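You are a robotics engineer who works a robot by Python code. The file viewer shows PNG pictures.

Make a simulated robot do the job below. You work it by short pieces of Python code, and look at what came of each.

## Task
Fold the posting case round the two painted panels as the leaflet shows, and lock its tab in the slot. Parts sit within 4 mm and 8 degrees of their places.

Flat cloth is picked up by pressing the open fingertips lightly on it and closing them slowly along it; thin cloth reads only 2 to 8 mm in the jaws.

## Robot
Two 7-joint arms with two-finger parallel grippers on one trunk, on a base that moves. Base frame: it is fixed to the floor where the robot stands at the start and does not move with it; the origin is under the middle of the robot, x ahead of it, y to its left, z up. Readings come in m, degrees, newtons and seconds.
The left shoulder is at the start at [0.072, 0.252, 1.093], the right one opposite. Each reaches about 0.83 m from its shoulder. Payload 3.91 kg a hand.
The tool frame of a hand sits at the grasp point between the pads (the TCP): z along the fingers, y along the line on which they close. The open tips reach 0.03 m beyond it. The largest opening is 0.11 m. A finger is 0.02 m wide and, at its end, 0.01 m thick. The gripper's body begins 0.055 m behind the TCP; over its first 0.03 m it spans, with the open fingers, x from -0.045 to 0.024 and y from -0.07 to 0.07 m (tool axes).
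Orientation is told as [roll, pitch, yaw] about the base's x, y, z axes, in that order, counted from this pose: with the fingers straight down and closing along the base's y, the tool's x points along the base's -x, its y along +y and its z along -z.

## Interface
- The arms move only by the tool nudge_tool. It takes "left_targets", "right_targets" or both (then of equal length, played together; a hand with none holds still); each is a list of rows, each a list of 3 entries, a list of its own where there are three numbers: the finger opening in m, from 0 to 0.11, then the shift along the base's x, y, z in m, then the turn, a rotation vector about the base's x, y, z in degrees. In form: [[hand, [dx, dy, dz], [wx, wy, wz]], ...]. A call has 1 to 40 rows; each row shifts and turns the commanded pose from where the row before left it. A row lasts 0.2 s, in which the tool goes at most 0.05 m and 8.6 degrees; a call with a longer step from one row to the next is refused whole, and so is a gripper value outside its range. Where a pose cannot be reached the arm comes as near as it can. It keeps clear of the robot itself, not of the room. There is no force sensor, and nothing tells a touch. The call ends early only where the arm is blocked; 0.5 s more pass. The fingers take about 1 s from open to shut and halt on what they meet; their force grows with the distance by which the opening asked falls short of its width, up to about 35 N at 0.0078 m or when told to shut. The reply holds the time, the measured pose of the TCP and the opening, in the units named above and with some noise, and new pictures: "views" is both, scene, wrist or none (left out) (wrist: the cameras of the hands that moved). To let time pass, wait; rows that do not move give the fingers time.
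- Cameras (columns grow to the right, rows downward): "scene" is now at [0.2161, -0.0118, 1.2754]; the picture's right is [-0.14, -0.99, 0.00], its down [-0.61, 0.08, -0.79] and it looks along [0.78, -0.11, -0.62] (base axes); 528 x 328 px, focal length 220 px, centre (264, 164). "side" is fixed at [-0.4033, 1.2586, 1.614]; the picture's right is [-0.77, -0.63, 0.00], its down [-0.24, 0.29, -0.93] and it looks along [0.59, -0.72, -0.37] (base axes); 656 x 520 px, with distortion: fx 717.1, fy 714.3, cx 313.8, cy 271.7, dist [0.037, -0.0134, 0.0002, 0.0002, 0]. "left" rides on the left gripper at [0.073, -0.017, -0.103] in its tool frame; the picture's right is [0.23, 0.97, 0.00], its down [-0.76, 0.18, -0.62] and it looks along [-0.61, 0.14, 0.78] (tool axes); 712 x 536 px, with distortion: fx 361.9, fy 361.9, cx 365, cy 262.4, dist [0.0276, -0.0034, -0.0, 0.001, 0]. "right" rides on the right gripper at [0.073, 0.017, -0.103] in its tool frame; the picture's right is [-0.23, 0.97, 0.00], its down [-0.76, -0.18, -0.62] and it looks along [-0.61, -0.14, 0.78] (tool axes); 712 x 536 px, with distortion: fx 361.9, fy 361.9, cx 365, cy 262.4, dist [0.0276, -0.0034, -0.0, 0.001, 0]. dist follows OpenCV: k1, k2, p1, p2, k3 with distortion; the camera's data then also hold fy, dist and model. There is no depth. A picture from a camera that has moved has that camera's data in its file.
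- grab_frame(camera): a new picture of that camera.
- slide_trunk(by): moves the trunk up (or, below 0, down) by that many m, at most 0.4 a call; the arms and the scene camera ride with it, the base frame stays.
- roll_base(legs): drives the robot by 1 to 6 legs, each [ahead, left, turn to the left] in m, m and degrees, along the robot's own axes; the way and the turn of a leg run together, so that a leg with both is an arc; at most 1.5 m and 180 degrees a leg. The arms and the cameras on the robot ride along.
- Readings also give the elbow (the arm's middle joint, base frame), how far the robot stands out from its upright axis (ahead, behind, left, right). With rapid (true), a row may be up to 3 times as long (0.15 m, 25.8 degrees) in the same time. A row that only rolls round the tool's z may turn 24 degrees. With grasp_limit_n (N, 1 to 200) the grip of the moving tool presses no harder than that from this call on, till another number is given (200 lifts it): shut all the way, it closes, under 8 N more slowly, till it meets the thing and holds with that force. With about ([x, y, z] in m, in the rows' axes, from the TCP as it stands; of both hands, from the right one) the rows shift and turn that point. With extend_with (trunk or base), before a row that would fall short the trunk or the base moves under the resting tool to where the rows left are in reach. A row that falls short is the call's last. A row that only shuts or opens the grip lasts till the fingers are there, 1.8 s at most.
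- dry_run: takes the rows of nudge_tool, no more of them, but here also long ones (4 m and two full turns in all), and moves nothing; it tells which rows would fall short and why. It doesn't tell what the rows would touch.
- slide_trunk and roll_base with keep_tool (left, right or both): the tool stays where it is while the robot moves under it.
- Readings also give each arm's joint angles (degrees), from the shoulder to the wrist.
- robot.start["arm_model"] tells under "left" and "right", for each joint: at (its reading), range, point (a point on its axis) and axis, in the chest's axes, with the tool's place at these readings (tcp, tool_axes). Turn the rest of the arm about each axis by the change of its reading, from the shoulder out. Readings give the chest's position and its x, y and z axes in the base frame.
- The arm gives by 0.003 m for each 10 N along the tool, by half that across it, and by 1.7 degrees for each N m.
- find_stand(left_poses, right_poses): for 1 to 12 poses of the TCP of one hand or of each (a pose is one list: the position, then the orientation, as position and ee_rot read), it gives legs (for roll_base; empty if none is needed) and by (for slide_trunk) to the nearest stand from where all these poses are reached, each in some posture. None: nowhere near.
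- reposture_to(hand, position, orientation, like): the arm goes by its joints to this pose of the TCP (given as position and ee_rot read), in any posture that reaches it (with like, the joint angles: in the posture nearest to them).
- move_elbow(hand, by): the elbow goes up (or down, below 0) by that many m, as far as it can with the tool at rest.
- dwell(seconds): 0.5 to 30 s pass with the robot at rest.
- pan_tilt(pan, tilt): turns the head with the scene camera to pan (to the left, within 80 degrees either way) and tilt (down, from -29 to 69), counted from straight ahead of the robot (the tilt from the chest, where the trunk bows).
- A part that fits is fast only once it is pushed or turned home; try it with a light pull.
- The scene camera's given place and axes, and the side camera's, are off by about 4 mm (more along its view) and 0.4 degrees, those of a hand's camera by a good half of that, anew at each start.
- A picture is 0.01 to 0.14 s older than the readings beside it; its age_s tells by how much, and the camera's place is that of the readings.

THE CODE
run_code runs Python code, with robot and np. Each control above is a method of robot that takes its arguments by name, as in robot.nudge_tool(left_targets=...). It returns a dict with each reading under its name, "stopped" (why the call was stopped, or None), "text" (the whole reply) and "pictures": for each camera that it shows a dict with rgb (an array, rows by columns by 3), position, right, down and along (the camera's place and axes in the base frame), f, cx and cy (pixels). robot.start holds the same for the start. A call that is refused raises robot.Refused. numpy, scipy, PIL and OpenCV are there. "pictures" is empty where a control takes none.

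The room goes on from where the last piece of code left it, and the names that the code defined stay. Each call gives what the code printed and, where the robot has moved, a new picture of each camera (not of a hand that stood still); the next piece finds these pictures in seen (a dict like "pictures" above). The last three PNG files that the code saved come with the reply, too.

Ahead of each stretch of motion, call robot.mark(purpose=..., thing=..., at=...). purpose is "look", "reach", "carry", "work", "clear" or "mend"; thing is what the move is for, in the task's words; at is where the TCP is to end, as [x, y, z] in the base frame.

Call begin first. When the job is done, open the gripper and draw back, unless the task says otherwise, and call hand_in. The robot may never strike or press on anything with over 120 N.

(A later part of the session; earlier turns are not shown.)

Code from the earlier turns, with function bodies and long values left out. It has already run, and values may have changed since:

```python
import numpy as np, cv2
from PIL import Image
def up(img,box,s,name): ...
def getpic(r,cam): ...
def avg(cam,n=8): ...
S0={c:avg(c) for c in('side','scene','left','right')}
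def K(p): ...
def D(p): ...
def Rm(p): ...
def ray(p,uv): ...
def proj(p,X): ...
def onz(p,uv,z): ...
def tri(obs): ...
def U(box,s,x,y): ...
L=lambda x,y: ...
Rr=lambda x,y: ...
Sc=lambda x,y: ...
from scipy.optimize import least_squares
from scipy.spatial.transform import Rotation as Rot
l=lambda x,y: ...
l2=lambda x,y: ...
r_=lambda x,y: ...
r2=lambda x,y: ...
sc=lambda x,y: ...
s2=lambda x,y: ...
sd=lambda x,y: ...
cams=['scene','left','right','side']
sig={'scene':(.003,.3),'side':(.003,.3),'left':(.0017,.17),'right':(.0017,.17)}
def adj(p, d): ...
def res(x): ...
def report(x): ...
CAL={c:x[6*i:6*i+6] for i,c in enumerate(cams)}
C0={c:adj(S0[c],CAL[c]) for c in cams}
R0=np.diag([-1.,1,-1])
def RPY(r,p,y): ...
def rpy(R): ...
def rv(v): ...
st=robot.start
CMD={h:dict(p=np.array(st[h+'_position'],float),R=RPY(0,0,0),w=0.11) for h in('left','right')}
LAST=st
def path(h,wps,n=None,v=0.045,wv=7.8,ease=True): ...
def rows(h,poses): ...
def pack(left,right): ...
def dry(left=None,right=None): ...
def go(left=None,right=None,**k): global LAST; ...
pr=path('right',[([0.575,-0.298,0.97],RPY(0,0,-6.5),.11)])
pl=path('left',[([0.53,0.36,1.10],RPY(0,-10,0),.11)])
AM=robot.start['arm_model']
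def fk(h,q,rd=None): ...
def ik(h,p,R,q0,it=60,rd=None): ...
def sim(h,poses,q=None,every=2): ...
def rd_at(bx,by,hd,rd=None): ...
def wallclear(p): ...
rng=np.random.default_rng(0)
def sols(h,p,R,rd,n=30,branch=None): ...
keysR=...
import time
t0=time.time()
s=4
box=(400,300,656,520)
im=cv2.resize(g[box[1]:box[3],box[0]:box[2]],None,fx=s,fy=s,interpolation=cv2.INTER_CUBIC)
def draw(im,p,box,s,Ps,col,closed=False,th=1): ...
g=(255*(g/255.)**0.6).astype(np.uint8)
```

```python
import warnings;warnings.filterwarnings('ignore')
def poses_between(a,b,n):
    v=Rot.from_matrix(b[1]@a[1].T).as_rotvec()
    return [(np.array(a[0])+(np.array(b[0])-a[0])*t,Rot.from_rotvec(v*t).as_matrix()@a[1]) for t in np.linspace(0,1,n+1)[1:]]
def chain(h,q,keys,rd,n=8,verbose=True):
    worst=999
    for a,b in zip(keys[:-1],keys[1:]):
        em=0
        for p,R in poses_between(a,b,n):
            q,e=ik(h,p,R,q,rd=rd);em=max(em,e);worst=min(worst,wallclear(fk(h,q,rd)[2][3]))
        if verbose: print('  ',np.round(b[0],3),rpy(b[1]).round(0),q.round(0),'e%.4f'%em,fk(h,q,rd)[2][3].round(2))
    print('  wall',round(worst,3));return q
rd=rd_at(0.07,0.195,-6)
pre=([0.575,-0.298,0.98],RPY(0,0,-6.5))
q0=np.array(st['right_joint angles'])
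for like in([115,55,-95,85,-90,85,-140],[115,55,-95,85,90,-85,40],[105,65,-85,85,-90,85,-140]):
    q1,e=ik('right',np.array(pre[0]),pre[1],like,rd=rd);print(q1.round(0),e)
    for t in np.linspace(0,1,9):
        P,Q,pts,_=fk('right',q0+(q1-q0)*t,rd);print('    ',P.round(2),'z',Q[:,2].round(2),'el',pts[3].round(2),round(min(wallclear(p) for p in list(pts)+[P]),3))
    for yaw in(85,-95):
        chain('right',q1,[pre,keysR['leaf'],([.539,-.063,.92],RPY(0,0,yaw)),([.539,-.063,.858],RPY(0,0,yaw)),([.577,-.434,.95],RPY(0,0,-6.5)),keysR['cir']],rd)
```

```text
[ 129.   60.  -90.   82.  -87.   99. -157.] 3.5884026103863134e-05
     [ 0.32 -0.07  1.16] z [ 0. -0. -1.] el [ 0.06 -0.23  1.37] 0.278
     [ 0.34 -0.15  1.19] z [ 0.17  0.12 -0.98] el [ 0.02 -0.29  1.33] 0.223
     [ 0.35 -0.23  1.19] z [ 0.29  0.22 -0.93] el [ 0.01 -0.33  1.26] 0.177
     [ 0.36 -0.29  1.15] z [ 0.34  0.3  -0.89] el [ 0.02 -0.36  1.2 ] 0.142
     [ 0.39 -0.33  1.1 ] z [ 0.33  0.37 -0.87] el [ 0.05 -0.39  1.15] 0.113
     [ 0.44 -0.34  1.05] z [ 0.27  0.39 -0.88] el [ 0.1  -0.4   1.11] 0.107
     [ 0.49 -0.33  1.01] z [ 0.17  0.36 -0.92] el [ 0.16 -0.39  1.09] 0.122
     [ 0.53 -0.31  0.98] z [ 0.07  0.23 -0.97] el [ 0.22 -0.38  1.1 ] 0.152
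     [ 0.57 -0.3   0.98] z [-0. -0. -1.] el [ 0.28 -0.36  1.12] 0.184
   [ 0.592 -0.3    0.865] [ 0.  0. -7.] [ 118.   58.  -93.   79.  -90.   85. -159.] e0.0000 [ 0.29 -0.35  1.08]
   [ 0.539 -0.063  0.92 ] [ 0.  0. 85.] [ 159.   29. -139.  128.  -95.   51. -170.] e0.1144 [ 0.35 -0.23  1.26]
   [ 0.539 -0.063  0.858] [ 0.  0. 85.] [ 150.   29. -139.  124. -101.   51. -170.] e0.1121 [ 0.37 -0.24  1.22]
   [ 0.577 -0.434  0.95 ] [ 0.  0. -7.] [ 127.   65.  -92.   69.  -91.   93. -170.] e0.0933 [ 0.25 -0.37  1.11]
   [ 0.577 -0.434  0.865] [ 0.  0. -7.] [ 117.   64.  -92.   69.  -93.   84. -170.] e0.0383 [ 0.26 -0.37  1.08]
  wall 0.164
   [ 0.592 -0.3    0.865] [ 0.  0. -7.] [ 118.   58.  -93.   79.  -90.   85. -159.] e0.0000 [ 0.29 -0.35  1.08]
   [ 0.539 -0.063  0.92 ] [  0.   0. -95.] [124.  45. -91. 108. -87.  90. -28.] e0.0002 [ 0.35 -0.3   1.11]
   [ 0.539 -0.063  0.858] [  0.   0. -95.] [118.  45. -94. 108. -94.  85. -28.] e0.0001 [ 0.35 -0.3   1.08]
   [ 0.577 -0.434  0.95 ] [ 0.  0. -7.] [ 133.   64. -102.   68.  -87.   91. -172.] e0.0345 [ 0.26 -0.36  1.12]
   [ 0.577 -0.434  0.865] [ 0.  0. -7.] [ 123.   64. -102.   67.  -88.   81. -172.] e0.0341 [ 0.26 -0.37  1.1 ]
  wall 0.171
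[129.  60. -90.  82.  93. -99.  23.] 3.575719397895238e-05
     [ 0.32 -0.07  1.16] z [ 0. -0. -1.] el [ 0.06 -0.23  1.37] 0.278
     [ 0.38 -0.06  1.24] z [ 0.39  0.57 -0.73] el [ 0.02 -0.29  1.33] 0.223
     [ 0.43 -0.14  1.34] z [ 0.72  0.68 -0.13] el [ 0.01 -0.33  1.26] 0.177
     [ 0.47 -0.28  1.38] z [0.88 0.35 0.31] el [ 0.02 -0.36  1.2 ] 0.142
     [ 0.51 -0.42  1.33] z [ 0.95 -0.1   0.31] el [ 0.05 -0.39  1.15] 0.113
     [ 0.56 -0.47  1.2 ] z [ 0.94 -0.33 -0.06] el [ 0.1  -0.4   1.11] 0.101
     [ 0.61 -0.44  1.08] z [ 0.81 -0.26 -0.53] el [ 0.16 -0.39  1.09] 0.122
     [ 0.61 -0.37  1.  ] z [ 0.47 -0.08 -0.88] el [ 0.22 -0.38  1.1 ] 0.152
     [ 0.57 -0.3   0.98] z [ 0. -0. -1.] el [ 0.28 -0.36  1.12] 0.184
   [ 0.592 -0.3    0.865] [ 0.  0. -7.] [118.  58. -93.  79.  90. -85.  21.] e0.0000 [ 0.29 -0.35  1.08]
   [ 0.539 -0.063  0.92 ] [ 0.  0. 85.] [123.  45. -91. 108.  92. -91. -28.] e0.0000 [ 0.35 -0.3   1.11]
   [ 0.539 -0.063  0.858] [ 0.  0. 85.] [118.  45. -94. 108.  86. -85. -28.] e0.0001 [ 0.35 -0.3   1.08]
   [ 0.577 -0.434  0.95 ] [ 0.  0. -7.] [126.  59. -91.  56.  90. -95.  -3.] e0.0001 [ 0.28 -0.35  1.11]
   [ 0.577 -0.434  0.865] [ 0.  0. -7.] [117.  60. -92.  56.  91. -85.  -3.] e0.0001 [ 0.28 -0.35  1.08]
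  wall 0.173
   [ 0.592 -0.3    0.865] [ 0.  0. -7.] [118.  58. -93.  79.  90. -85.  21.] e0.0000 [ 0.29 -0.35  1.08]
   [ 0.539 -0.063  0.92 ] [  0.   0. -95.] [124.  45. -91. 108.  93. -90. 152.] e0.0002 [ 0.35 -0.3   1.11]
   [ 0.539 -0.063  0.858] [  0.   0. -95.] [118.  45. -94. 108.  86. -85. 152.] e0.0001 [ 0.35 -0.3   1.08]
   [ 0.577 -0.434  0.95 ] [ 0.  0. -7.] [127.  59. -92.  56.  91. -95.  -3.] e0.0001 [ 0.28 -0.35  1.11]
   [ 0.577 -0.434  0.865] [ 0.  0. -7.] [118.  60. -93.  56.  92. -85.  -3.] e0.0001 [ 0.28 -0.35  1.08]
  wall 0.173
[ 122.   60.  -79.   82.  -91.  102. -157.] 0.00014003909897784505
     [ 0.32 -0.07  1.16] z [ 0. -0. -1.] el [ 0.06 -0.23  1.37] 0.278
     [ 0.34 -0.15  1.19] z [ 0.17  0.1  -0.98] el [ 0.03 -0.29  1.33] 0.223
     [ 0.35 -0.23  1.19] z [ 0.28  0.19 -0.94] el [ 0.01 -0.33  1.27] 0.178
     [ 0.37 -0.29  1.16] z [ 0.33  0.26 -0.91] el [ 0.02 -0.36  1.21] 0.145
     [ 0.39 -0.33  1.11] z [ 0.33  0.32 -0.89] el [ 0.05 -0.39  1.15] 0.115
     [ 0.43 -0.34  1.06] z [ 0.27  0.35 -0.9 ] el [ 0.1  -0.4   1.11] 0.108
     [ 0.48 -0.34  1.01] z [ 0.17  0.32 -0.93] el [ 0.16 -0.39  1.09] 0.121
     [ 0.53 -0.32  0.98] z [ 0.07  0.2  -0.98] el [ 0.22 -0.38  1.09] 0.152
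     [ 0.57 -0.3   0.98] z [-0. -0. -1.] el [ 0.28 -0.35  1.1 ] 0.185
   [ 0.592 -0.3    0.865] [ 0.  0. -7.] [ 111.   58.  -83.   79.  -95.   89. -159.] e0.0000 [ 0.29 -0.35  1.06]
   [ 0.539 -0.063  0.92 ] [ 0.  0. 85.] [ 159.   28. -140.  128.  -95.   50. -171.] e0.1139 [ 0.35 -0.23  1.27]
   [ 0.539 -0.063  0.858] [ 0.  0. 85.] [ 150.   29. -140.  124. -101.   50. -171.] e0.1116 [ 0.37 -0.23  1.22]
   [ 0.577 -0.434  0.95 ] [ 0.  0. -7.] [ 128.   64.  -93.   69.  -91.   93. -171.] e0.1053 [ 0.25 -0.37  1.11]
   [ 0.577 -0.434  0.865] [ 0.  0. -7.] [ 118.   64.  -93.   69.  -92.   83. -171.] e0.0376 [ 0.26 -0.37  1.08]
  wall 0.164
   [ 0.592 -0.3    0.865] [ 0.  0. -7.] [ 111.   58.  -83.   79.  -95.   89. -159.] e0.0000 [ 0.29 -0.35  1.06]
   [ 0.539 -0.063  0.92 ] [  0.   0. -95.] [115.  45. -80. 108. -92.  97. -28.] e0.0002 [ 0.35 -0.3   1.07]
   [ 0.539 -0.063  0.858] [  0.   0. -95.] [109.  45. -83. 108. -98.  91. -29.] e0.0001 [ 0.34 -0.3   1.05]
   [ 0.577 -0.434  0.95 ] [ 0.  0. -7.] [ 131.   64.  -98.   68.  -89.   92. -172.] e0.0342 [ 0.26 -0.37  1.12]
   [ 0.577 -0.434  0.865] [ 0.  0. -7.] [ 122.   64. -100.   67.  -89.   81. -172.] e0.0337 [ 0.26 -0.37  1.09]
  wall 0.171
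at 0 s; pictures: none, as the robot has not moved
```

```python
HP=np.array([[x_,y_,z_] for x_ in(-.045,.024) for y_ in(-.075,.075) for z_ in(-.055,-.1)]+[[.095,y_,-.105] for y_ in(-.04,.04)]+[[0,y_,.03] for y_ in(-.065,.065)])
for tgt in([0.575,-0.298,0.98],[0.55,-0.24,1.02],[0.54,-0.2,1.03],[0.52,-0.15,1.05]):
    q1,e=ik('right',np.array(tgt),pre[1],[122,55,-88,85,90,-95,30],rd=rd);print(tgt,q1.round(0),e)
    wc=[];dev=[];a=fk('right',q0,rd)[0];u=(np.array(tgt)-a)
    for t in np.linspace(0,1,21):
        P,Q,pts,_=fk('right',q0+(q1-q0)*t,rd);wc.append((min(wallclear(p) for p in HP@Q.T+P),wallclear(pts[3]),wallclear(pts[5])))
        k=np.clip((P-a)@u/(u@u),0,1);dev.append(np.linalg.norm(P-a-k*u))
    print('   ',np.min(wc,0),max(dev))
```

```text
[0.575, -0.298, 0.98] [ 127.   60.  -86.   82.   92. -100.   23.] 0.00010926890043076723
    [0.0239 0.1208 0.14  ] 0.3503737319783354
[0.55, -0.24, 1.02] [ 130.   60.  -84.   93.   96. -105.   35.] 1.0590875179010598e-06
    [0.0669 0.1208 0.175 ] 0.3338389980628931
[0.54, -0.2, 1.03] [ 131.   58.  -83.   98.   98. -105.   42.] 2.4102695138542723e-05
    [0.091  0.1209 0.193 ] 0.32845573713931087
[0.52, -0.15, 1.05] [ 133.   55.  -81.  105.  103. -107.   52.] 3.900209615362334e-06
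    [0.1228 0.1213 0.2149] 0.32187984381392337
at 0 s; pictures: none, as the robot has not moved
```

```python
def P_(p,yaw,pitch=0,roll=0): return (np.array(p,float),rv([0,0,-5])@rv([roll,0,0])@rv([0,pitch,0])@rv([0,0,yaw+5])@R0)
rdF=rd_at(0.07,0.03,-5)
for nm,yaw,like in(('unflipped cam-in',-95,[118,35,-94,108,-90,85,-28]),('unflipped cam-out',85,[118,35,-94,108,-90,85,152]),('flipped cam-out',85,[118,35,-94,108,90,-85,-28])):
    print(nm)
    k=[P_([.528,-.205,.855],yaw),P_([.535,-.13,.88],yaw,0,25),P_([.44,-.055,.855],yaw),P_([.68,-.165,.855],yaw),P_([.6,-.068,1.03],yaw),P_([.585,-.068,1.02],yaw,-50),P_([.57,-.068,.995],yaw,-100),P_([.46,-.058,.86],yaw,-45)]
    q,e=ik('right',*k[0],like,rd=rdF);print('  ',q.round(0),e,fk('right',q,rdF)[2][3]);chain('right',q,k,rdF)
print('left')
for yaw,like in((-95,[130,30,-75,100,-80,100,10]),(85,[130,30,-75,100,-80,100,-165])):
    k=[P_([.552,.08,.855],yaw),P_([.545,-.01,.88],yaw,0,-25),P_([.545,-.04,.88],yaw,0,-25),P_([.69,.02,.855],yaw)]
    q,e=ik('left',*k[0],like,rd=rdF);print('  ',q.round(0),e,fk('left',q,rdF)[2][3]);chain('left',q,k,rdF)
print('panels')
q1,e=ik('right',*P_([.575,-.298,.98],173.5),[122,55,-88,85,-90,95,21],rd=rd);print(q1,e)
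for t in np.linspace(0,1,9):
    P,Q,pts,_=fk('right',q0+(q1-q0)*t,rd);print('    ',P.round(2),'z',Q[:,2].round(2),'el',pts[3].round(2),round(min(wallclear(p) for p in HP@Q.T+P),3))
```

```text
unflipped cam-in
   [118.  44. -96. 111. -94.  84. -23.] 4.331843847062535e-05 [ 0.3589 -0.4609  1.0795]
   [ 0.535 -0.13   0.88 ] [  0.  25. -95.] [112.  45. -87. 112. -86.  67. -26.] e0.0000 [ 0.35 -0.46  1.06]
   [ 0.44  -0.055  0.855] [  0.   0. -95.] [118.  24. -97. 121. -96.  84.   8.] e0.0000 [ 0.43 -0.36  1.08]
   [ 0.68  -0.165  0.855] [  0.   0. -95.] [118.  21. -95.  68. -90.  84. -43.] e0.0000 [ 0.43 -0.35  1.08]
   [ 0.6   -0.068  1.03 ] [  0.   0. -95.] [134.  17. -87.  82. -78.  98. -23.] e0.0000 [ 0.43 -0.32  1.17]
   [ 0.585 -0.068  1.02 ] [ 50.  -0. -95.] [ 138.   24.  -99.  121. -126.   88.   11.] e0.0000 [ 0.41 -0.36  1.19]
   [ 0.57  -0.068  0.995] [100.   0. -95.] [ 148.   -5. -142.  126. -164.  114.   61.] e0.0001 [ 0.43 -0.21  1.23]
   [ 0.46  -0.058  0.86 ] [ 45.  -0. -95.] [ 139.    6. -126.  137. -136.   87.   51.] e0.0000 [ 0.44 -0.26  1.18]
  wall 0.085
unflipped cam-out
   [118.  44. -96. 111. -94.  84. 157.] 4.337136834873925e-05 [ 0.3589 -0.4609  1.0795]
   [ 0.535 -0.13   0.88 ] [  0. -25.  85.] [112.  45. -87. 112. -86.  67. 154.] e0.0000 [ 0.35 -0.46  1.06]
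   [ 0.44  -0.055  0.855] [ 0.  0. 85.] [  84.   21.  -63.  119. -115.  113.  172.] e0.0285 [ 0.38 -0.34  0.91]
   [ 0.68  -0.165  0.855] [ 0.  0. 85.] [ 101.   18.  -62.   68. -116.  102.  133.] e0.0084 [ 0.42 -0.33  1.  ]
   [ 0.6   -0.068  1.03 ] [ 0.  0. 85.] [118.  13. -64.  82. -96. 115. 158.] e0.0000 [ 0.45 -0.3   1.09]
   [ 0.585 -0.068  1.02 ] [-50.   0.  85.] [ 110.   21.  -71.  121. -143.  108.  171.] e0.0000 [ 0.43 -0.35  1.05]
   [ 0.57  -0.068  0.995] [-100.   -0.   85.] [ 123.   27.  -85.  133. -161.  103.  171.] e0.1602 [ 0.42 -0.38  1.11]
   [ 0.46  -0.058  0.86 ] [-45.   0.  85.] [  82.   23.  -74.  136. -161.  114.  171.] e0.1421 [ 0.37 -0.35  0.9 ]
  wall 0.085
flipped cam-out
   [118.  44. -96. 111.  86. -84. -23.] 4.342437559786288e-05 [ 0.3589 -0.4609  1.0795]
   [ 0.535 -0.13   0.88 ] [  0. -25.  85.] [112.  45. -87. 112.  94. -67. -26.] e0.0000 [ 0.35 -0.46  1.06]
   [ 0.44  -0.055  0.855] [ 0.  0. 85.] [118.  24. -97. 121.  84. -84.   8.] e0.0000 [ 0.43 -0.36  1.08]
   [ 0.68  -0.165  0.855] [ 0.  0. 85.] [118.  21. -95.  68.  90. -84. -43.] e0.0000 [ 0.43 -0.35  1.08]
   [ 0.6   -0.068  1.03 ] [ 0.  0. 85.] [134.  17. -87.  82. 102. -98. -23.] e0.0000 [ 0.43 -0.32  1.17]
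   [ 0.585 -0.068  1.02 ] [-50.   0.  85.] [138.  24. -99. 121.  54. -88.  11.] e0.0000 [ 0.41 -0.36  1.19]
   [ 0.57  -0.068  0.995] [-100.   -0.   85.] [ 150.   -7. -143.  126.   18. -114.   63.] e0.0000 [ 0.42 -0.2   1.23]
   [ 0.46  -0.058  0.86 ] [-45.   0.  85.] [ 141.    4. -127.  137.   45.  -85.   53.] e0.0000 [ 0.44 -0.26  1.19]
  wall 0.085
left
   [114.  28. -91. 105. -96.  88. 167.] 3.4764992786101753e-07 [0.4796 0.3797 1.0597]
   [ 0.545 -0.01   0.88 ] [ -0. -25. -95.] [108.  26. -82. 104. -94.  71. 166.] e0.0000 [0.48 0.37 1.03]
   [ 0.545 -0.04   0.88 ] [ -0. -25. -95.] [108.  21. -82. 101. -95.  71. 167.] e0.0000 [0.49 0.34 1.03]
   [0.69  0.02  0.855] [  0.   0. -95.] [115.   8. -90.  59. -94.  87. 142.] e0.0000 [0.5  0.26 1.06]
  wall 0.822
   [114.  28. -91. 105. -96.  88. -13.] 2.8831823058308867e-05 [0.4796 0.3797 1.0597]
   [ 0.545 -0.01   0.88 ] [ 0. 25. 85.] [108.  26. -82. 104. -94.  71. -14.] e0.0000 [0.48 0.37 1.03]
   [ 0.545 -0.04   0.88 ] [ 0. 25. 85.] [108.  21. -82. 101. -95.  71. -13.] e0.0000 [0.49 0.34 1.03]
   [0.69  0.02  0.855] [ 0.  0. 85.] [115.   8. -90.  59. -94.  87. -38.] e0.0000 [0.5  0.26 1.06]
  wall 0.822
panels
[126.6919  60.079  -85.9712  82.3007 -88.074   99.9438  23.0063] 0.00010010141362374692
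     [ 0.32 -0.07  1.16] z [ 0. -0. -1.] el [ 0.06 -0.23  1.37] 0.398
     [ 0.34 -0.15  1.19] z [ 0.17  0.11 -0.98] el [ 0.03 -0.29  1.33] 0.297
     [ 0.35 -0.23  1.19] z [ 0.29  0.21 -0.93] el [ 0.01 -0.33  1.27] 0.22
     [ 0.36 -0.29  1.15] z [ 0.34  0.29 -0.9 ] el [ 0.02 -0.36  1.2 ] 0.179
     [ 0.39 -0.33  1.1 ] z [ 0.33  0.35 -0.88] el [ 0.05 -0.39  1.15] 0.122
     [ 0.44 -0.34  1.05] z [ 0.27  0.38 -0.89] el [ 0.1  -0.4   1.11] 0.102
     [ 0.48 -0.33  1.01] z [ 0.17  0.34 -0.92] el [ 0.16 -0.39  1.09] 0.117
     [ 0.53 -0.31  0.98] z [ 0.07  0.22 -0.97] el [ 0.22 -0.38  1.09] 0.153
     [ 0.57 -0.3   0.98] z [-0. -0. -1.] el [ 0.28 -0.36  1.12] 0.203
at 0 s; pictures: none, as the robot has not moved
```

```python
def sync(r=None):
    r=r or LAST
    for h in('left','right'):
        CMD[h]=dict(p=np.array(r[h+'_position'],float),R=RPY(*r[h+'_ee_rot']),w=CMD[h]['w'])
robot.mark(purpose='reach',thing='painted panel with leaves',at=[0.575,-0.298,0.98])
LAST=robot.roll_base(legs=[[0.06,0.2,-5.8]]);print(LAST['text']);sync()
```

```text
time_s: 2.6
left_position: [0.4355, 0.2035, 1.1567]
left_ee_rot: [0.0, 0.0, -5.7]
left_width: 0.11
left_joint angles: [137.5, 16.3, -62.2, 105.3, -63.0, 115.2, -80.7]
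left_elbow: [0.4799, 0.4708, 1.2008]
right_position: [0.3229, -0.0703, 1.1618]
right_ee_rot: [0.1, 0.1, -5.7]
right_width: 0.1102
right_joint angles: [42.6, 145.9, 26.7, 129.0, -23.6, 80.3, -139.4]
right_elbow: [0.0655, -0.2369, 1.3747]
trunk travel left (down, up): [-0.357, 0.157]
robot x, y, heading: [0.0681, 0.1937, -5.6]
stands out: [0.45, 0.304, 0.388, 0.503]
chest position: [0.1239, 0.187, 1.1037]
chest axes: [[0.8595, -0.086, -0.5039], [0.0993, 0.9951, -0.0004], [0.5014, -0.0497, 0.8638]]
head pan, tilt: [-7.8, 38.0]
at 3 s; pictures: scene, right, left, side
```

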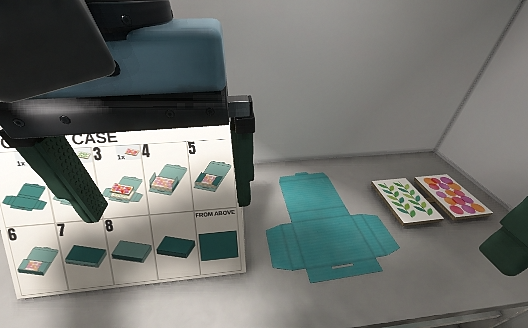

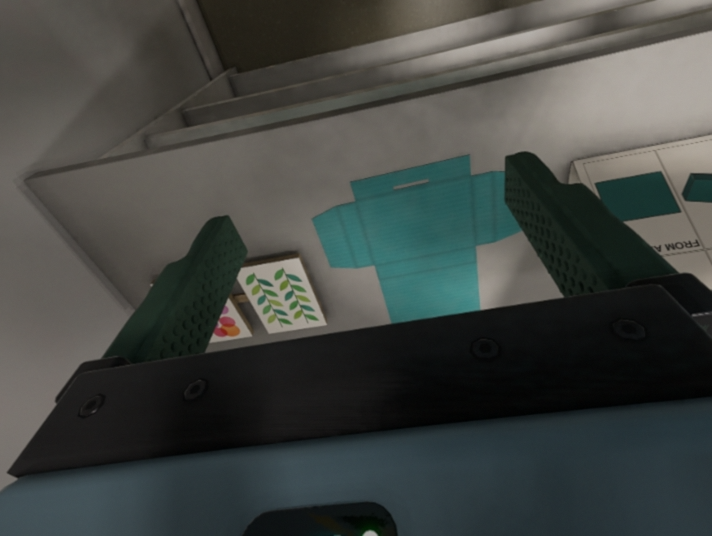

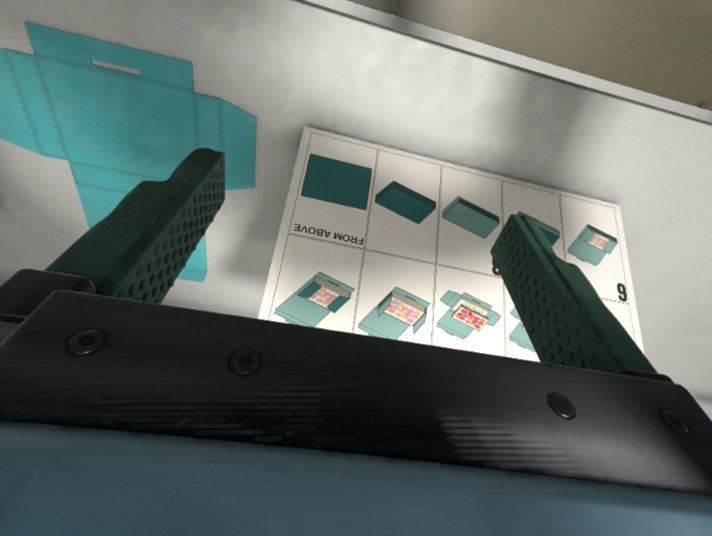

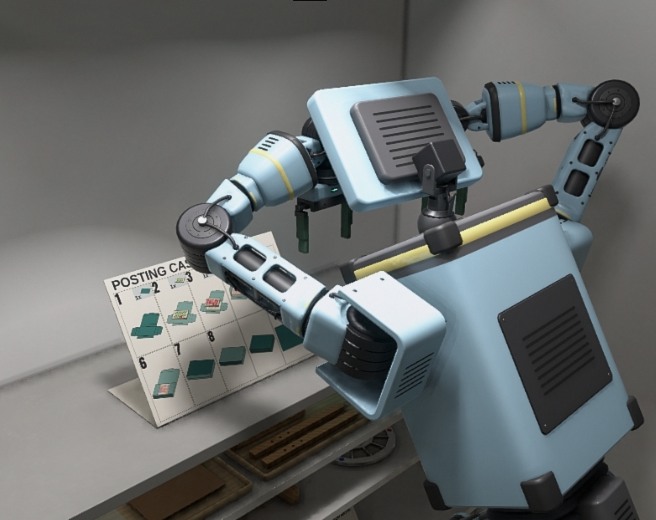

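```python
S1={c:avg(c) for c in('side','scene','left','right')}
def rect(p,O,ex,ey,w,h,res=0.0003):
    xs=np.arange(0,w,res);ys=np.arange(0,h,res);G=np.array(O)[None,None]+xs[None,:,None]*ex+ys[:,None,None]*ey
    uv=proj(p,G.reshape(-1,3)).reshape(len(ys),len(xs),2).astype(np.float32)
    return cv2.remap(p['rgb'],uv[...,0],uv[...,1],cv2.INTER_CUBIC)
TL=np.array([0.7071,0.5366,1.0862]);TR=np.array([0.6554,0.1235,1.0875]);BRl=np.array([0.5079,0.1426,0.8257])
lx=(TR-TL)/np.linalg.norm(TR-TL);ly=(BRl-TR)/np.linalg.norm(BRl-TR)
Image.fromarray(rect(adj(S1['left'],CAL['left']),TL+lx*.15+ly*.08,lx,ly,.27,.22,.0002)).save('a.png')
up(S1['scene']['rgb'],(260,165,410,290),9,'b.png')
```

```text
at 3 s; pictures: a.png, b.png
```

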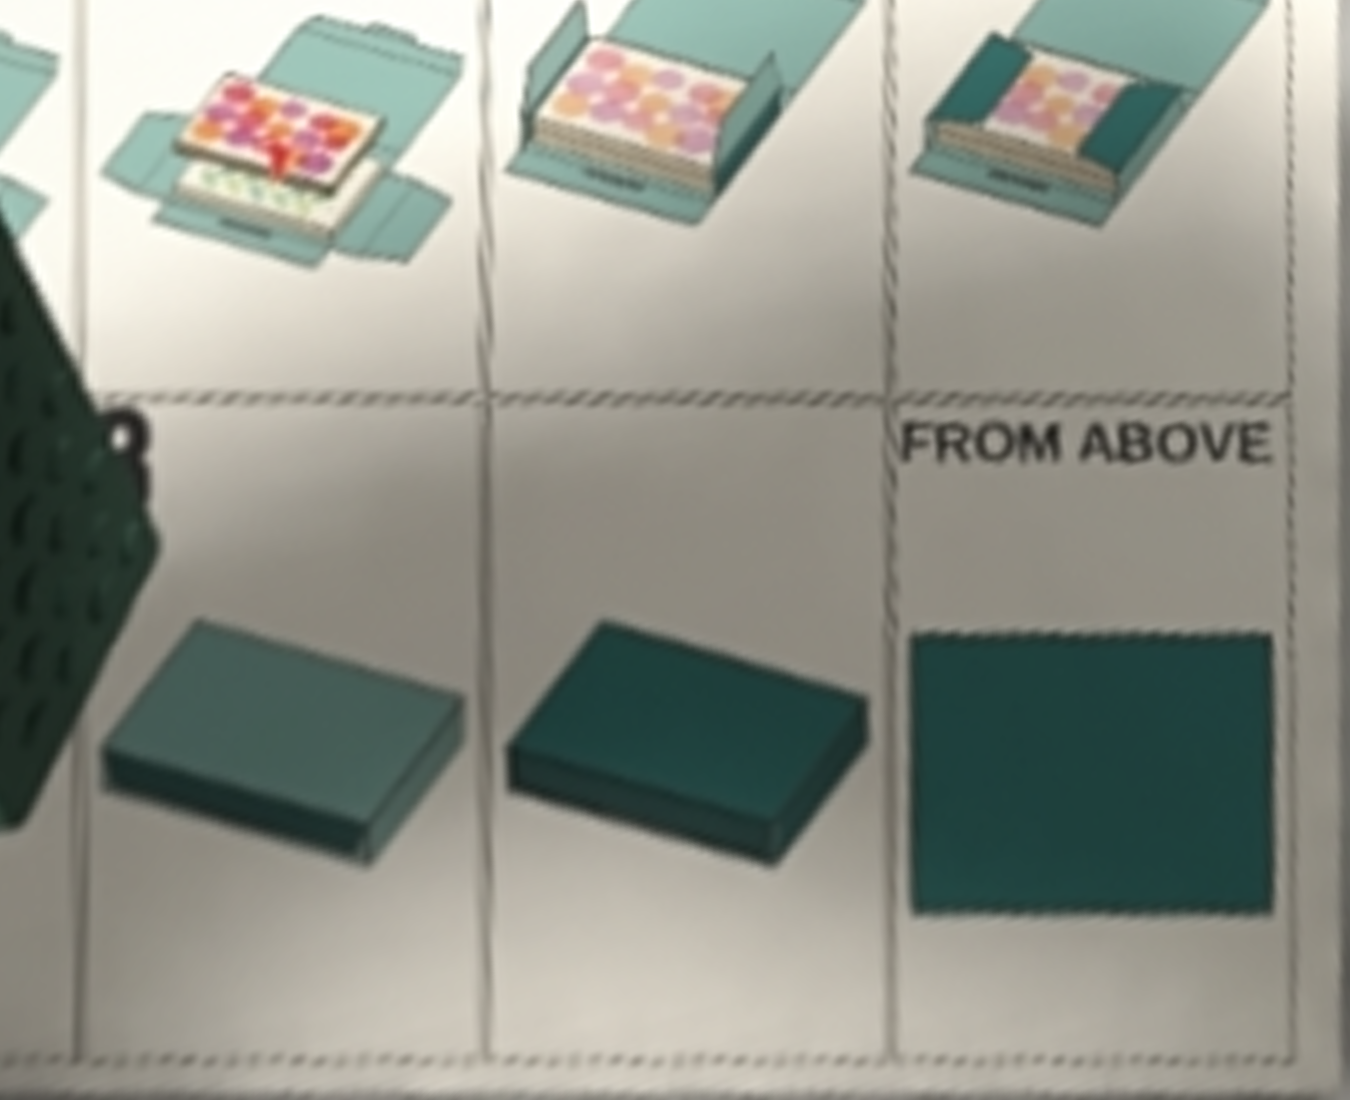

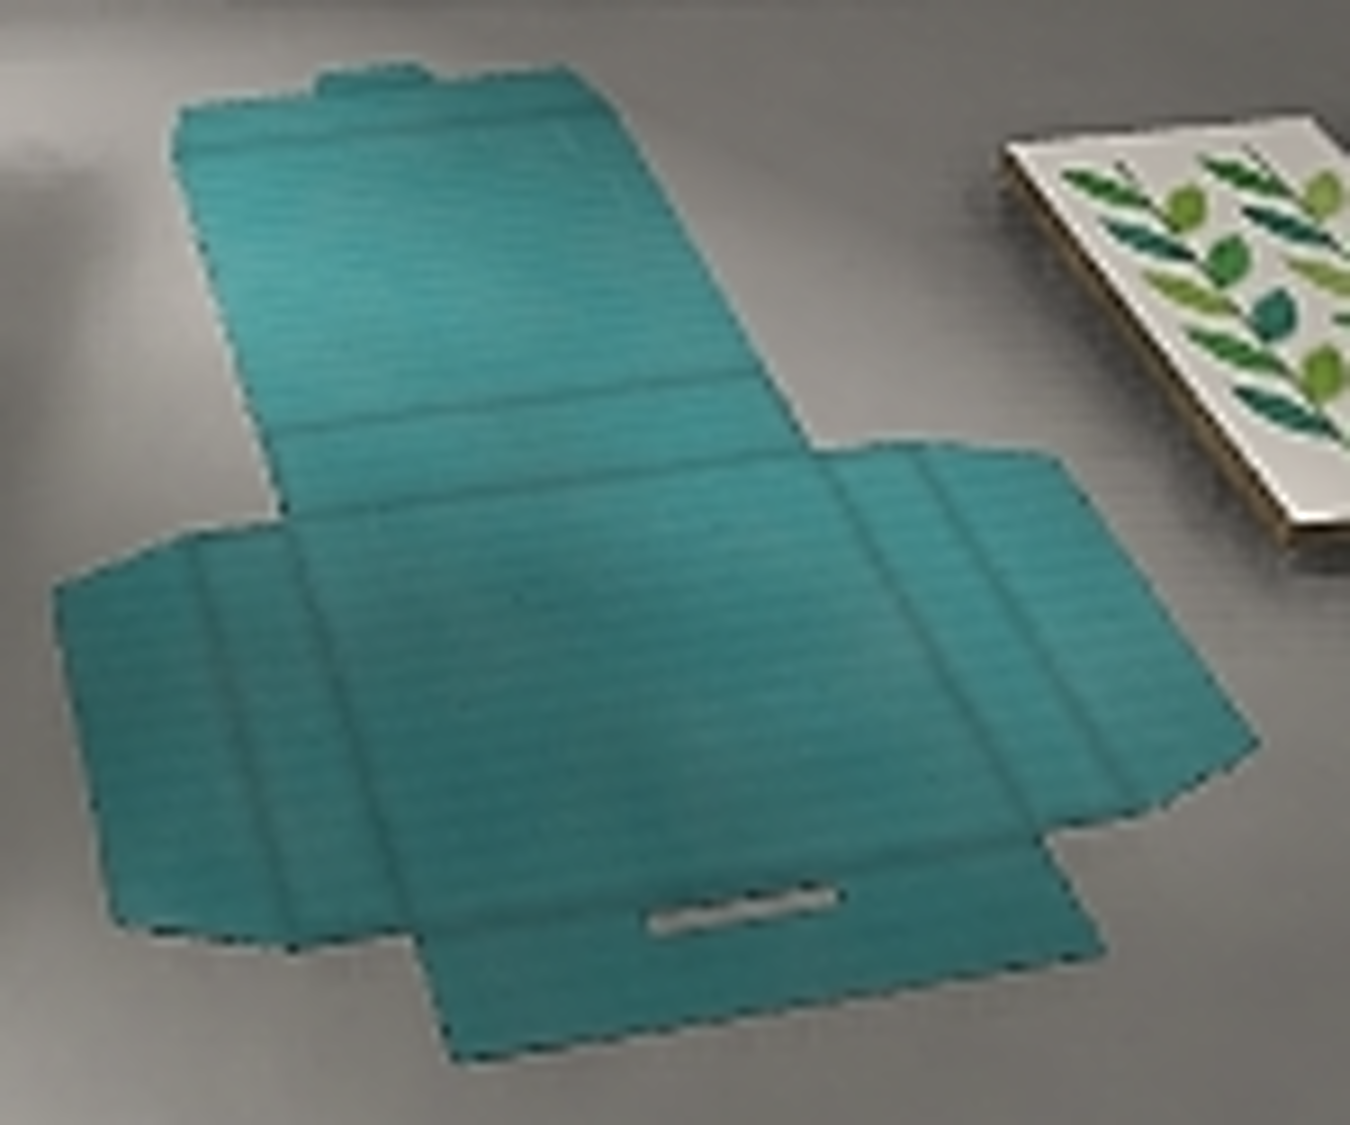

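```python
tgt=[0.535,0.36,1.105]
robot.mark(purpose='look',thing='leaflet',at=tgt)
pl=path('left',[(tgt,RPY(0,-12,-6),.11)]);sim('left',pl,every=3)
go(pl,None)
S2={'left':avg('left')}
Image.fromarray(rect(adj(S2['left'],CAL['left']),TL+lx*.0+ly*.03,lx,ly,.33,.14,.0002)).save('a.png')
Image.fromarray(rect(adj(S2['left'],CAL['left']),TL+lx*.0+ly*.16,lx,ly,.33,.14,.0002)).save('b.png')
```

```text
0 [0.447 0.222 1.151] [137.  20. -63. 107. -64. 115. -83.] e0.0000 elbow [0.478 0.494 1.199]
3 [0.511 0.322 1.118] [ 131.   39.  -63.  115.  -76.  114. -100.] e0.0000 elbow [0.452 0.596 1.16 ]
5 [0.535 0.36  1.105] [ 129.   45.  -63.  116.  -81.  113. -108.] e0.0000 elbow [0.434 0.629 1.144]
left [0.5352, 0.3604, 1.1064] [-0.1, -12.0, -5.9] w 0.11 err mm [0.2 0.4 1.4] deg [-0.1  0.   0.1] elbow [0.4057, 0.6428, 1.1934] q [143.7, 48.7, -81.4, 115.8, -75.4, 102.0, -111.0]
t 4.2 stopped None out [0.479, 0.304, 0.55, 0.504] chest [0.1237, 0.1867, 1.1037]
at 4 s; pictures: scene, left, side, a.png, b.png
```

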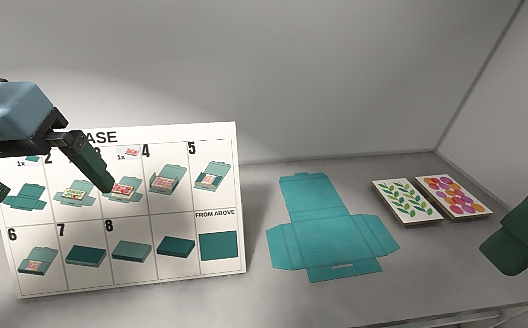

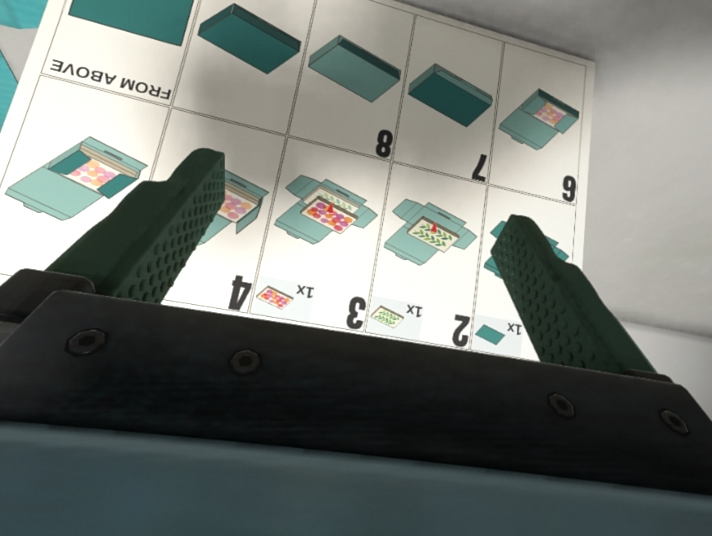

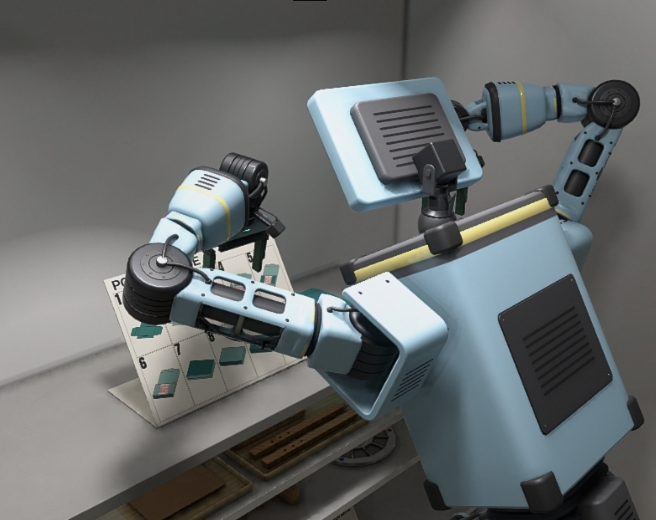

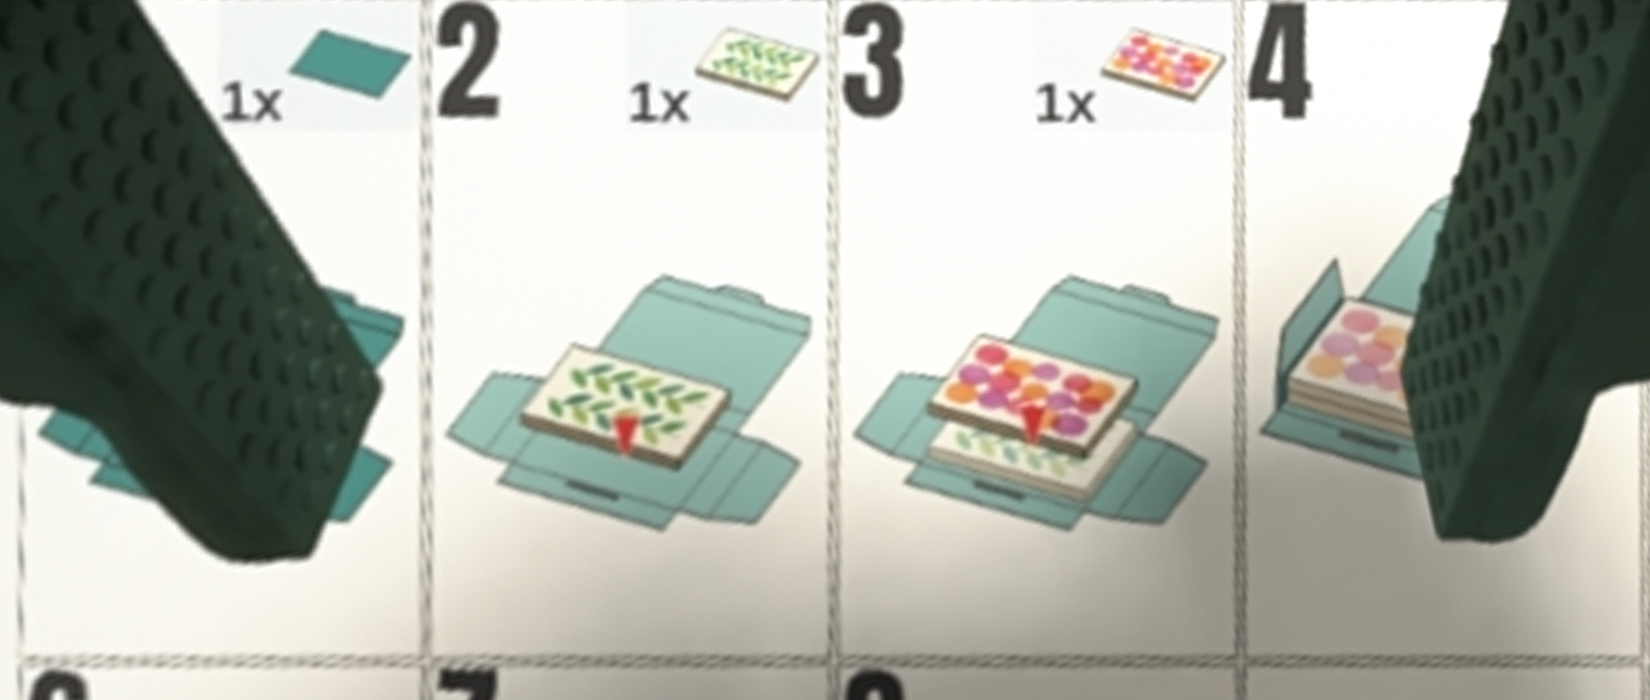

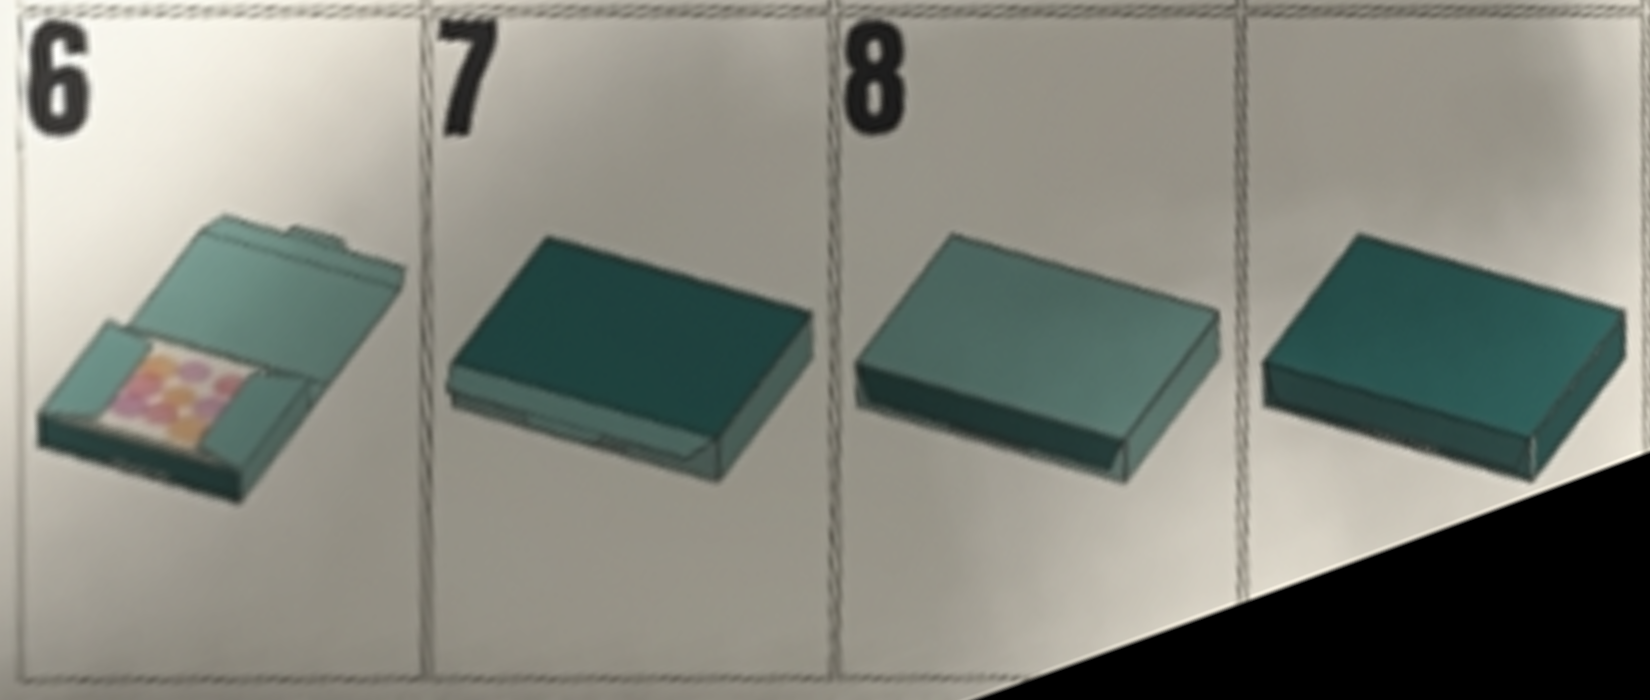

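```python
tgt=np.array([0.605,-0.3015,0.975])
q1,e=ik('right',tgt,RPY(0,0,173.5),[124,55,-90,85,-90,95,21]);print(q1,e)
q0=np.array(LAST['right_joint angles']);wc=[]
for t in np.linspace(0,1,21):
    P,Q,pts,_=fk('right',q0+(q1-q0)*t);wc.append((min(wallclear(p) for p in HP@Q.T+P),wallclear(pts[3]),P[2]))
print(np.min(wc,0))
robot.mark(purpose='reach',thing='painted panel with leaves',at=list(tgt))
try:
    LAST=robot.reposture_to(hand='right',position=[float(a) for a in tgt],orientation=[0,0,173.5],like=[float(a) for a in q1]);print(LAST['text'])
    CMD['right']=dict(p=tgt,R=RPY(0,0,173.5),w=.11)
except robot.Refused as ex: print('refused',ex)
```

```text
[127.2374  55.2103 -88.3941  73.9409 -88.1921  98.1508  19.7139] 0.00010842984174557178
[0.0906 0.1188 0.9697]
time_s: 8.6
left_position: [0.5351, 0.3601, 1.1063]
left_ee_rot: [0.0, -11.9, -5.9]
left_width: 0.11
left_joint angles: [143.6, 48.7, -81.7, 115.9, -75.5, 101.8, -110.9]
left_elbow: [0.4079, 0.643, 1.1935]
right_position: [0.6058, -0.3014, 0.9744]
right_ee_rot: [-0.1, 0.0, 173.7]
right_width: 0.1102
right_joint angles: [124.6, 55.2, -84.6, 73.9, -89.9, 99.4, 19.4]
right_elbow: [0.304, -0.3403, 1.1149]
trunk travel left (down, up): [-0.357, 0.157]
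robot x, y, heading: [0.0682, 0.1939, -5.6]
stands out: [0.682, 0.304, 0.55, 0.574]
chest position: [0.1239, 0.1885, 1.1042]
chest axes: [[0.8605, -0.086, -0.5021], [0.0994, 0.9951, 0.0], [0.4996, -0.0499, 0.8648]]
head pan, tilt: [-7.8, 38.0]
at 9 s; pictures: scene, right, side
```

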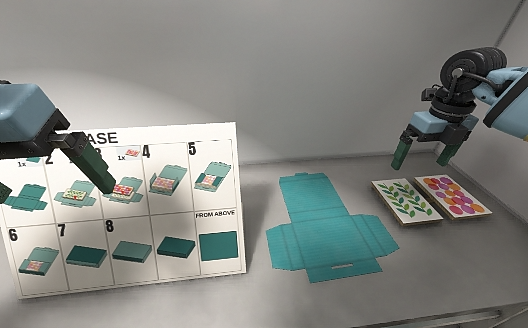

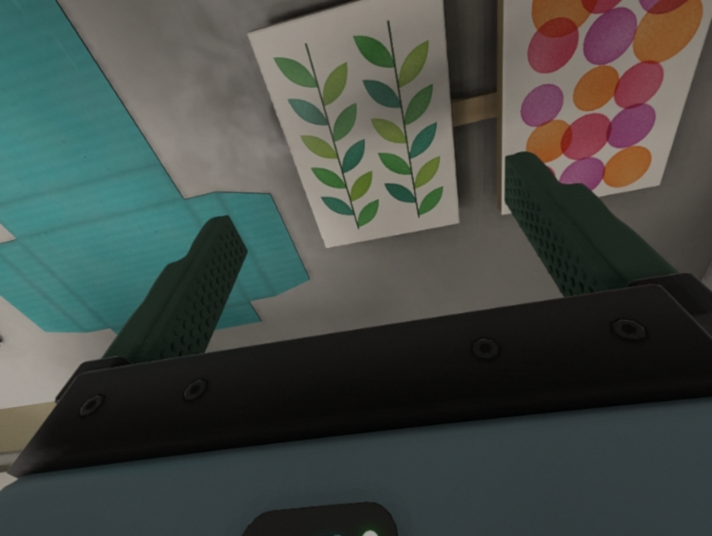

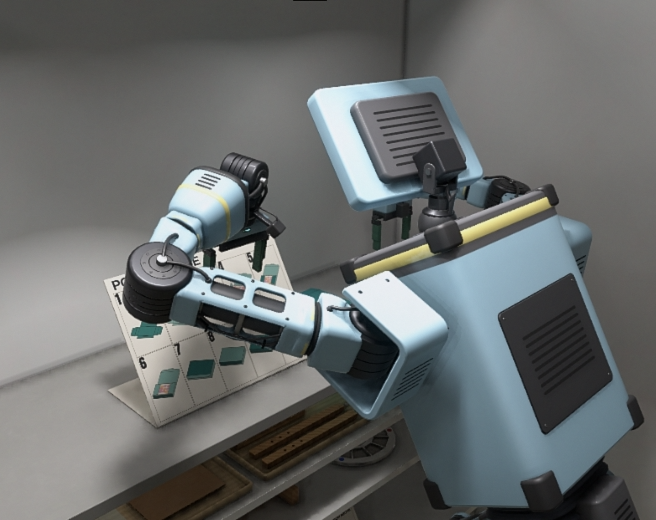

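```python
S3={c:avg(c) for c in('scene','right')}
from scipy.ndimage import map_coordinates,gaussian_filter
def R2d(t): return np.array([[np.cos(t),-np.sin(t)],[np.sin(t),np.cos(t)]])
M0=dict(zt=.826,zp=.8476,bx=.5394,by=-.0628,bt=np.radians(-4.8),hw=.078,hd=.0575,fr=.088,wl=.105,fl=.1452,fh=.0456,l1=.208,l2=.2305,lw=.070,tb=.241,s0=.0627,s1=.0672,sw=.0238,
        lx=.5916,ly=-.3002,lt=np.radians(-6.5),cx=.5771,cy=-.434,ct=np.radians(-6.5),pl=.074,pw=.0525)
def edges(m):
    E=[]
    def T(pts,c,t,z): return np.c_[np.array(pts)@R2d(t).T+c,np.full(len(pts),z)]
    for s in(1,-1):
        for seg in([(-m['fr'],0),(-m['fr'],s*m['hw'])],[(-m['fr'],s*m['hw']),(-m['hd'],s*m['hw'])],[(-m['hd'],s*m['hw']),(-m['hd'],s*m['wl'])],[(-m['hd'],s*m['wl']),(-m['fh'],s*m['fl'])],[(-m['fh'],s*m['fl']),(m['fh'],s*m['fl'])],[(m['fh'],s*m['fl']),(m['hd'],s*m['wl'])],[(m['hd'],s*m['wl']),(m['hd'],s*m['hw'])],[(m['hd'],s*m['hw']),(m['l1'],s*m['hw'])],[(m['l1'],s*m['hw']),(m['l2'],s*m['lw'])],[(m['l2'],s*m['lw']),(m['l2'],s*.023)],[(m['tb'],s*.017),(m['tb'],0)]):
            E.append(('teal',T(seg if s==1 else seg[::-1],[m['bx'],m['by']],m['bt'],m['zt'])))
    for a in'lc':
        q=[(-m['pl'],-m['pw']),(-m['pl'],m['pw']),(m['pl'],m['pw']),(m['pl'],-m['pw'])]
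        for i in range(4):E.append(('white',T([q[i],q[(i+1)%4]],[m[a+'x'],m[a+'y']],m[a+'t'],m['zp'])))
    return E
def chan(p,kind):
    key='_'+kind
    if key not in p:
        f=p['rgb'].astype(float)
        p[key]=(f[...,1]+f[...,2])/2-f[...,0] if kind=='teal' else f[...,2]*.6+f[...,1]*.4
    return p[key]
def find_edge(p,kind,A,B,rad=3.5,step=3,thr=6):
    """A->B with the inside on the clockwise side (seen from above); returns (t,uv)"""
    a,b=proj(p,[A,B]);Lp=np.linalg.norm(b-a)
    if Lp<7 or Lp>3000 or min((np.array([A,B])-p['position'])@p['along'])<.02: return []
    ts=np.linspace(2.5/Lp,1-2.5/Lp,max(2,int(Lp/step)));X=A+ts[:,None]*(B-A);uv=proj(p,X)
    d=(B-A)/np.linalg.norm(B-A);ins=np.array([d[1],-d[0],0]);tn=proj(p,X+1e-4*d)-uv;tn/=np.linalg.norm(tn,axis=1)[:,None];n=np.c_[-tn[:,1],tn[:,0]]
    n*=np.sign(np.sum(n*(proj(p,X+1e-3*ins)-uv),1))[:,None]
    ss=np.arange(-rad-1,rad+1.01,.25);ch=chan(p,kind);out=[];H,Wd=ch.shape
    for t,u,nn,tt in zip(ts,uv,n,tn):
        if not(5<u[0]<Wd-6 and 5<u[1]<H-6):continue
        pr=np.mean([map_coordinates(ch,(u+k*tt+ss[:,None]*nn)[:,::-1].T,order=1) for k in(-1,0,1)],0)
        rgb=p['rgb'][int(u[1]+3*nn[1]+.5),int(u[0]+3*nn[0]+.5)].astype(int);rgo=p['rgb'][int(u[1]-4.5*nn[1]+.5),int(u[0]-4.5*nn[0]+.5)].astype(int)
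        if rgb.max()<60 or (rgo.max()<60 and rgo[1]>rgo[0]):continue
        g=gaussian_filter(np.gradient(pr)*4,2);g[:4]=0;g[-4:]=0;i=g.argmax()
        if g[i]<thr or i<=4 or i>=len(ss)-5:continue
        o=(g[i-1]-g[i+1])/(2*(g[i-1]-2*g[i]+g[i+1]));out.append((t,u+(ss[i]+o*.25)*nn,nn))
    return out
views=[('scene',S0['scene']),('left',S0['left']),('right',S0['right']),('side',S0['side']),('scene',S1['scene']),('left',S1['left']),('right',S1['right']),('right',S3['right'])]
def fit(views,M,CAL,free,rounds=(4,2.5,2),calprior=None):
    keys=list(free);nv=len(views);x=np.r_[np.concatenate([CAL[c] for c in cams]),np.zeros(6*nv),[M[k] for k in keys]]
    def un(x):
        m=dict(M);m.update(zip(keys,x[24+6*nv:]))
        return m,[adj(adj(p,x[6*cams.index(c):][:6]),x[24+6*i:][:6]) for i,(c,p) in enumerate(views)]
    for rad in rounds:
        m,Ps=un(x);E=edges(m);obs=[]
        for p in Ps:
            o=[(j,t,u,n) for j,(k,(A,B)) in enumerate(E) for t,u,n in find_edge(p,k,A,B,rad)]
            obs.append([np.array(a) for a in zip(*o)])
        def rs(x):
            m,Ps=un(x);E=np.array([e[1] for e in edges(m)]);r=[]
            for i,c in enumerate(cams): r+=[x[6*i:6*i+3]/sig[c][0],x[6*i+3:6*i+6]/np.radians(sig[c][1])]
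            for i in range(nv): r+=[x[24+6*i:][:3]/.0006,x[27+6*i:][:3]/np.radians(.08)]
            for p,(j,t,u,n) in zip(Ps,obs):
                X=E[j,0]+t[:,None]*(E[j,1]-E[j,0]);e=np.sum((proj(p,X)-u)*n,1);r.append(np.sign(e)*np.sqrt(np.log1p((e/.5)**2))*.5)
            return np.concatenate(r)
        so=least_squares(rs,x,x_scale=1e-3);x=so.x
    sd_=np.sqrt(np.diag(np.linalg.pinv(so.jac.T@so.jac)));m,Ps=un(x)
    print('n',[len(o[0]) for o in obs],'rms',np.sqrt(np.mean(so.fun**2)))
    print({k:(round(m[k]*1000,1),round(sd_[24+6*nv+i]*1000,1)) if not k in('bt','lt','ct') else round(np.degrees(m[k]),2) for i,k in enumerate(keys)})
    cal={c:x[6*i:6*i+6] for i,c in enumerate(cams)}
    for c in cams: print(c,(cal[c][:3]*1000).round(1),np.degrees(cal[c][3:]).round(2))
    for i in range(nv): print('  view',i,(x[24+6*i:][:3]*1000).round(1),np.degrees(x[27+6*i:][:3]).round(2))
    return m,cal,Ps
free=[k for k in M0 if k not in('s0','s1','sw')]
M1,CAL1,Ps=fit(views,M0,CAL,free,rounds=(6,3,2))
def overlay(p,segs,box,s,name,gam=.7):
    g=(255*(p['rgb']/255.)**gam).astype(np.uint8);im=cv2.resize(g[box[1]:box[3],box[0]:box[2]],None,fx=s,fy=s,interpolation=cv2.INTER_CUBIC)
    for sg in segs:
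        sg=np.array(sg);sg=np.concatenate([np.linspace(a,b,6) for a,b in zip(sg[:-1],sg[1:])]);draw(im,p,box,s,sg,(255,0,0))
    Image.fromarray(im).save(name)
overlay(Ps[-1],[e[1] for e in edges(M1)],(0,0,712,350),2.2,'a.png')
```

```text
n [218, 295, 296, 88, 249, 211, 276, 630] rms 0.16040683320978266
{'zt': (np.float64(824.2), np.float64(1.5)), 'zp': (np.float64(846.4), np.float64(1.4)), 'bx': (np.float64(541.3), np.float64(0.6)), 'by': (np.float64(-63.8), np.float64(0.6)), 'bt': np.float64(-4.88), 'hw': (np.float64(77.7), np.float64(0.2)), 'hd': (np.float64(57.5), np.float64(0.2)), 'fr': (np.float64(87.3), np.float64(0.2)), 'wl': (np.float64(105.7), np.float64(0.9)), 'fl': (np.float64(145.3), np.float64(0.3)), 'fh': (np.float64(45.7), np.float64(0.3)), 'l1': (np.float64(207.8), np.float64(4.3)), 'l2': (np.float64(230.9), np.float64(0.8)), 'lw': (np.float64(69.8), np.float64(1.5)), 'tb': (np.float64(241.1), np.float64(1.5)), 'lx': (np.float64(594.1), np.float64(0.6)), 'ly': (np.float64(-301.7), np.float64(0.6)), 'lt': np.float64(-6.25), 'cx': (np.float64(579.3), np.float64(0.7)), 'cy': (np.float64(-436.3), np.float64(0.8)), 'ct': np.float64(-6.19), 'pl': (np.float64(74.1), np.float64(0.2)), 'pw': (np.float64(52.6), np.float64(0.1))}
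scene [ 0.7 -3.8  6.4] [0.06 0.35 0.12]
left [-1.8 -0.   2.4] [0.05 0.05 0.11]
right [-0.2  1.1 -2.2] [ 0.18  0.16 -0.09]
side [-0.1  1.3 -1. ] [-0.14 -0.02  0.05]
  view 0 [ 0.1 -0.   0.1] [-0.    0.02 -0.  ]
  view 1 [-0.3  0.2  0.4] [-0.03 -0.01  0.01]
  view 2 [ 0.1  0.2 -0. ] [-0.03  0.   -0.01]
  view 3 [-0.   0.1 -0. ] [-0.01 -0.    0.  ]
  view 4 [-0.  -0.1  0.1] [0.01 0.01 0.01]
  view 5 [ 0.1 -0.2 -0.1] [0.04 0.02 0.02]
  view 6 [-0.1 -0.  -0.7] [-0.01 -0.   -0.01]
  view 7 [-0.  -0.1  0.4] [ 0.08  0.04 -0.01]
at 9 s; pictures: a.png
```

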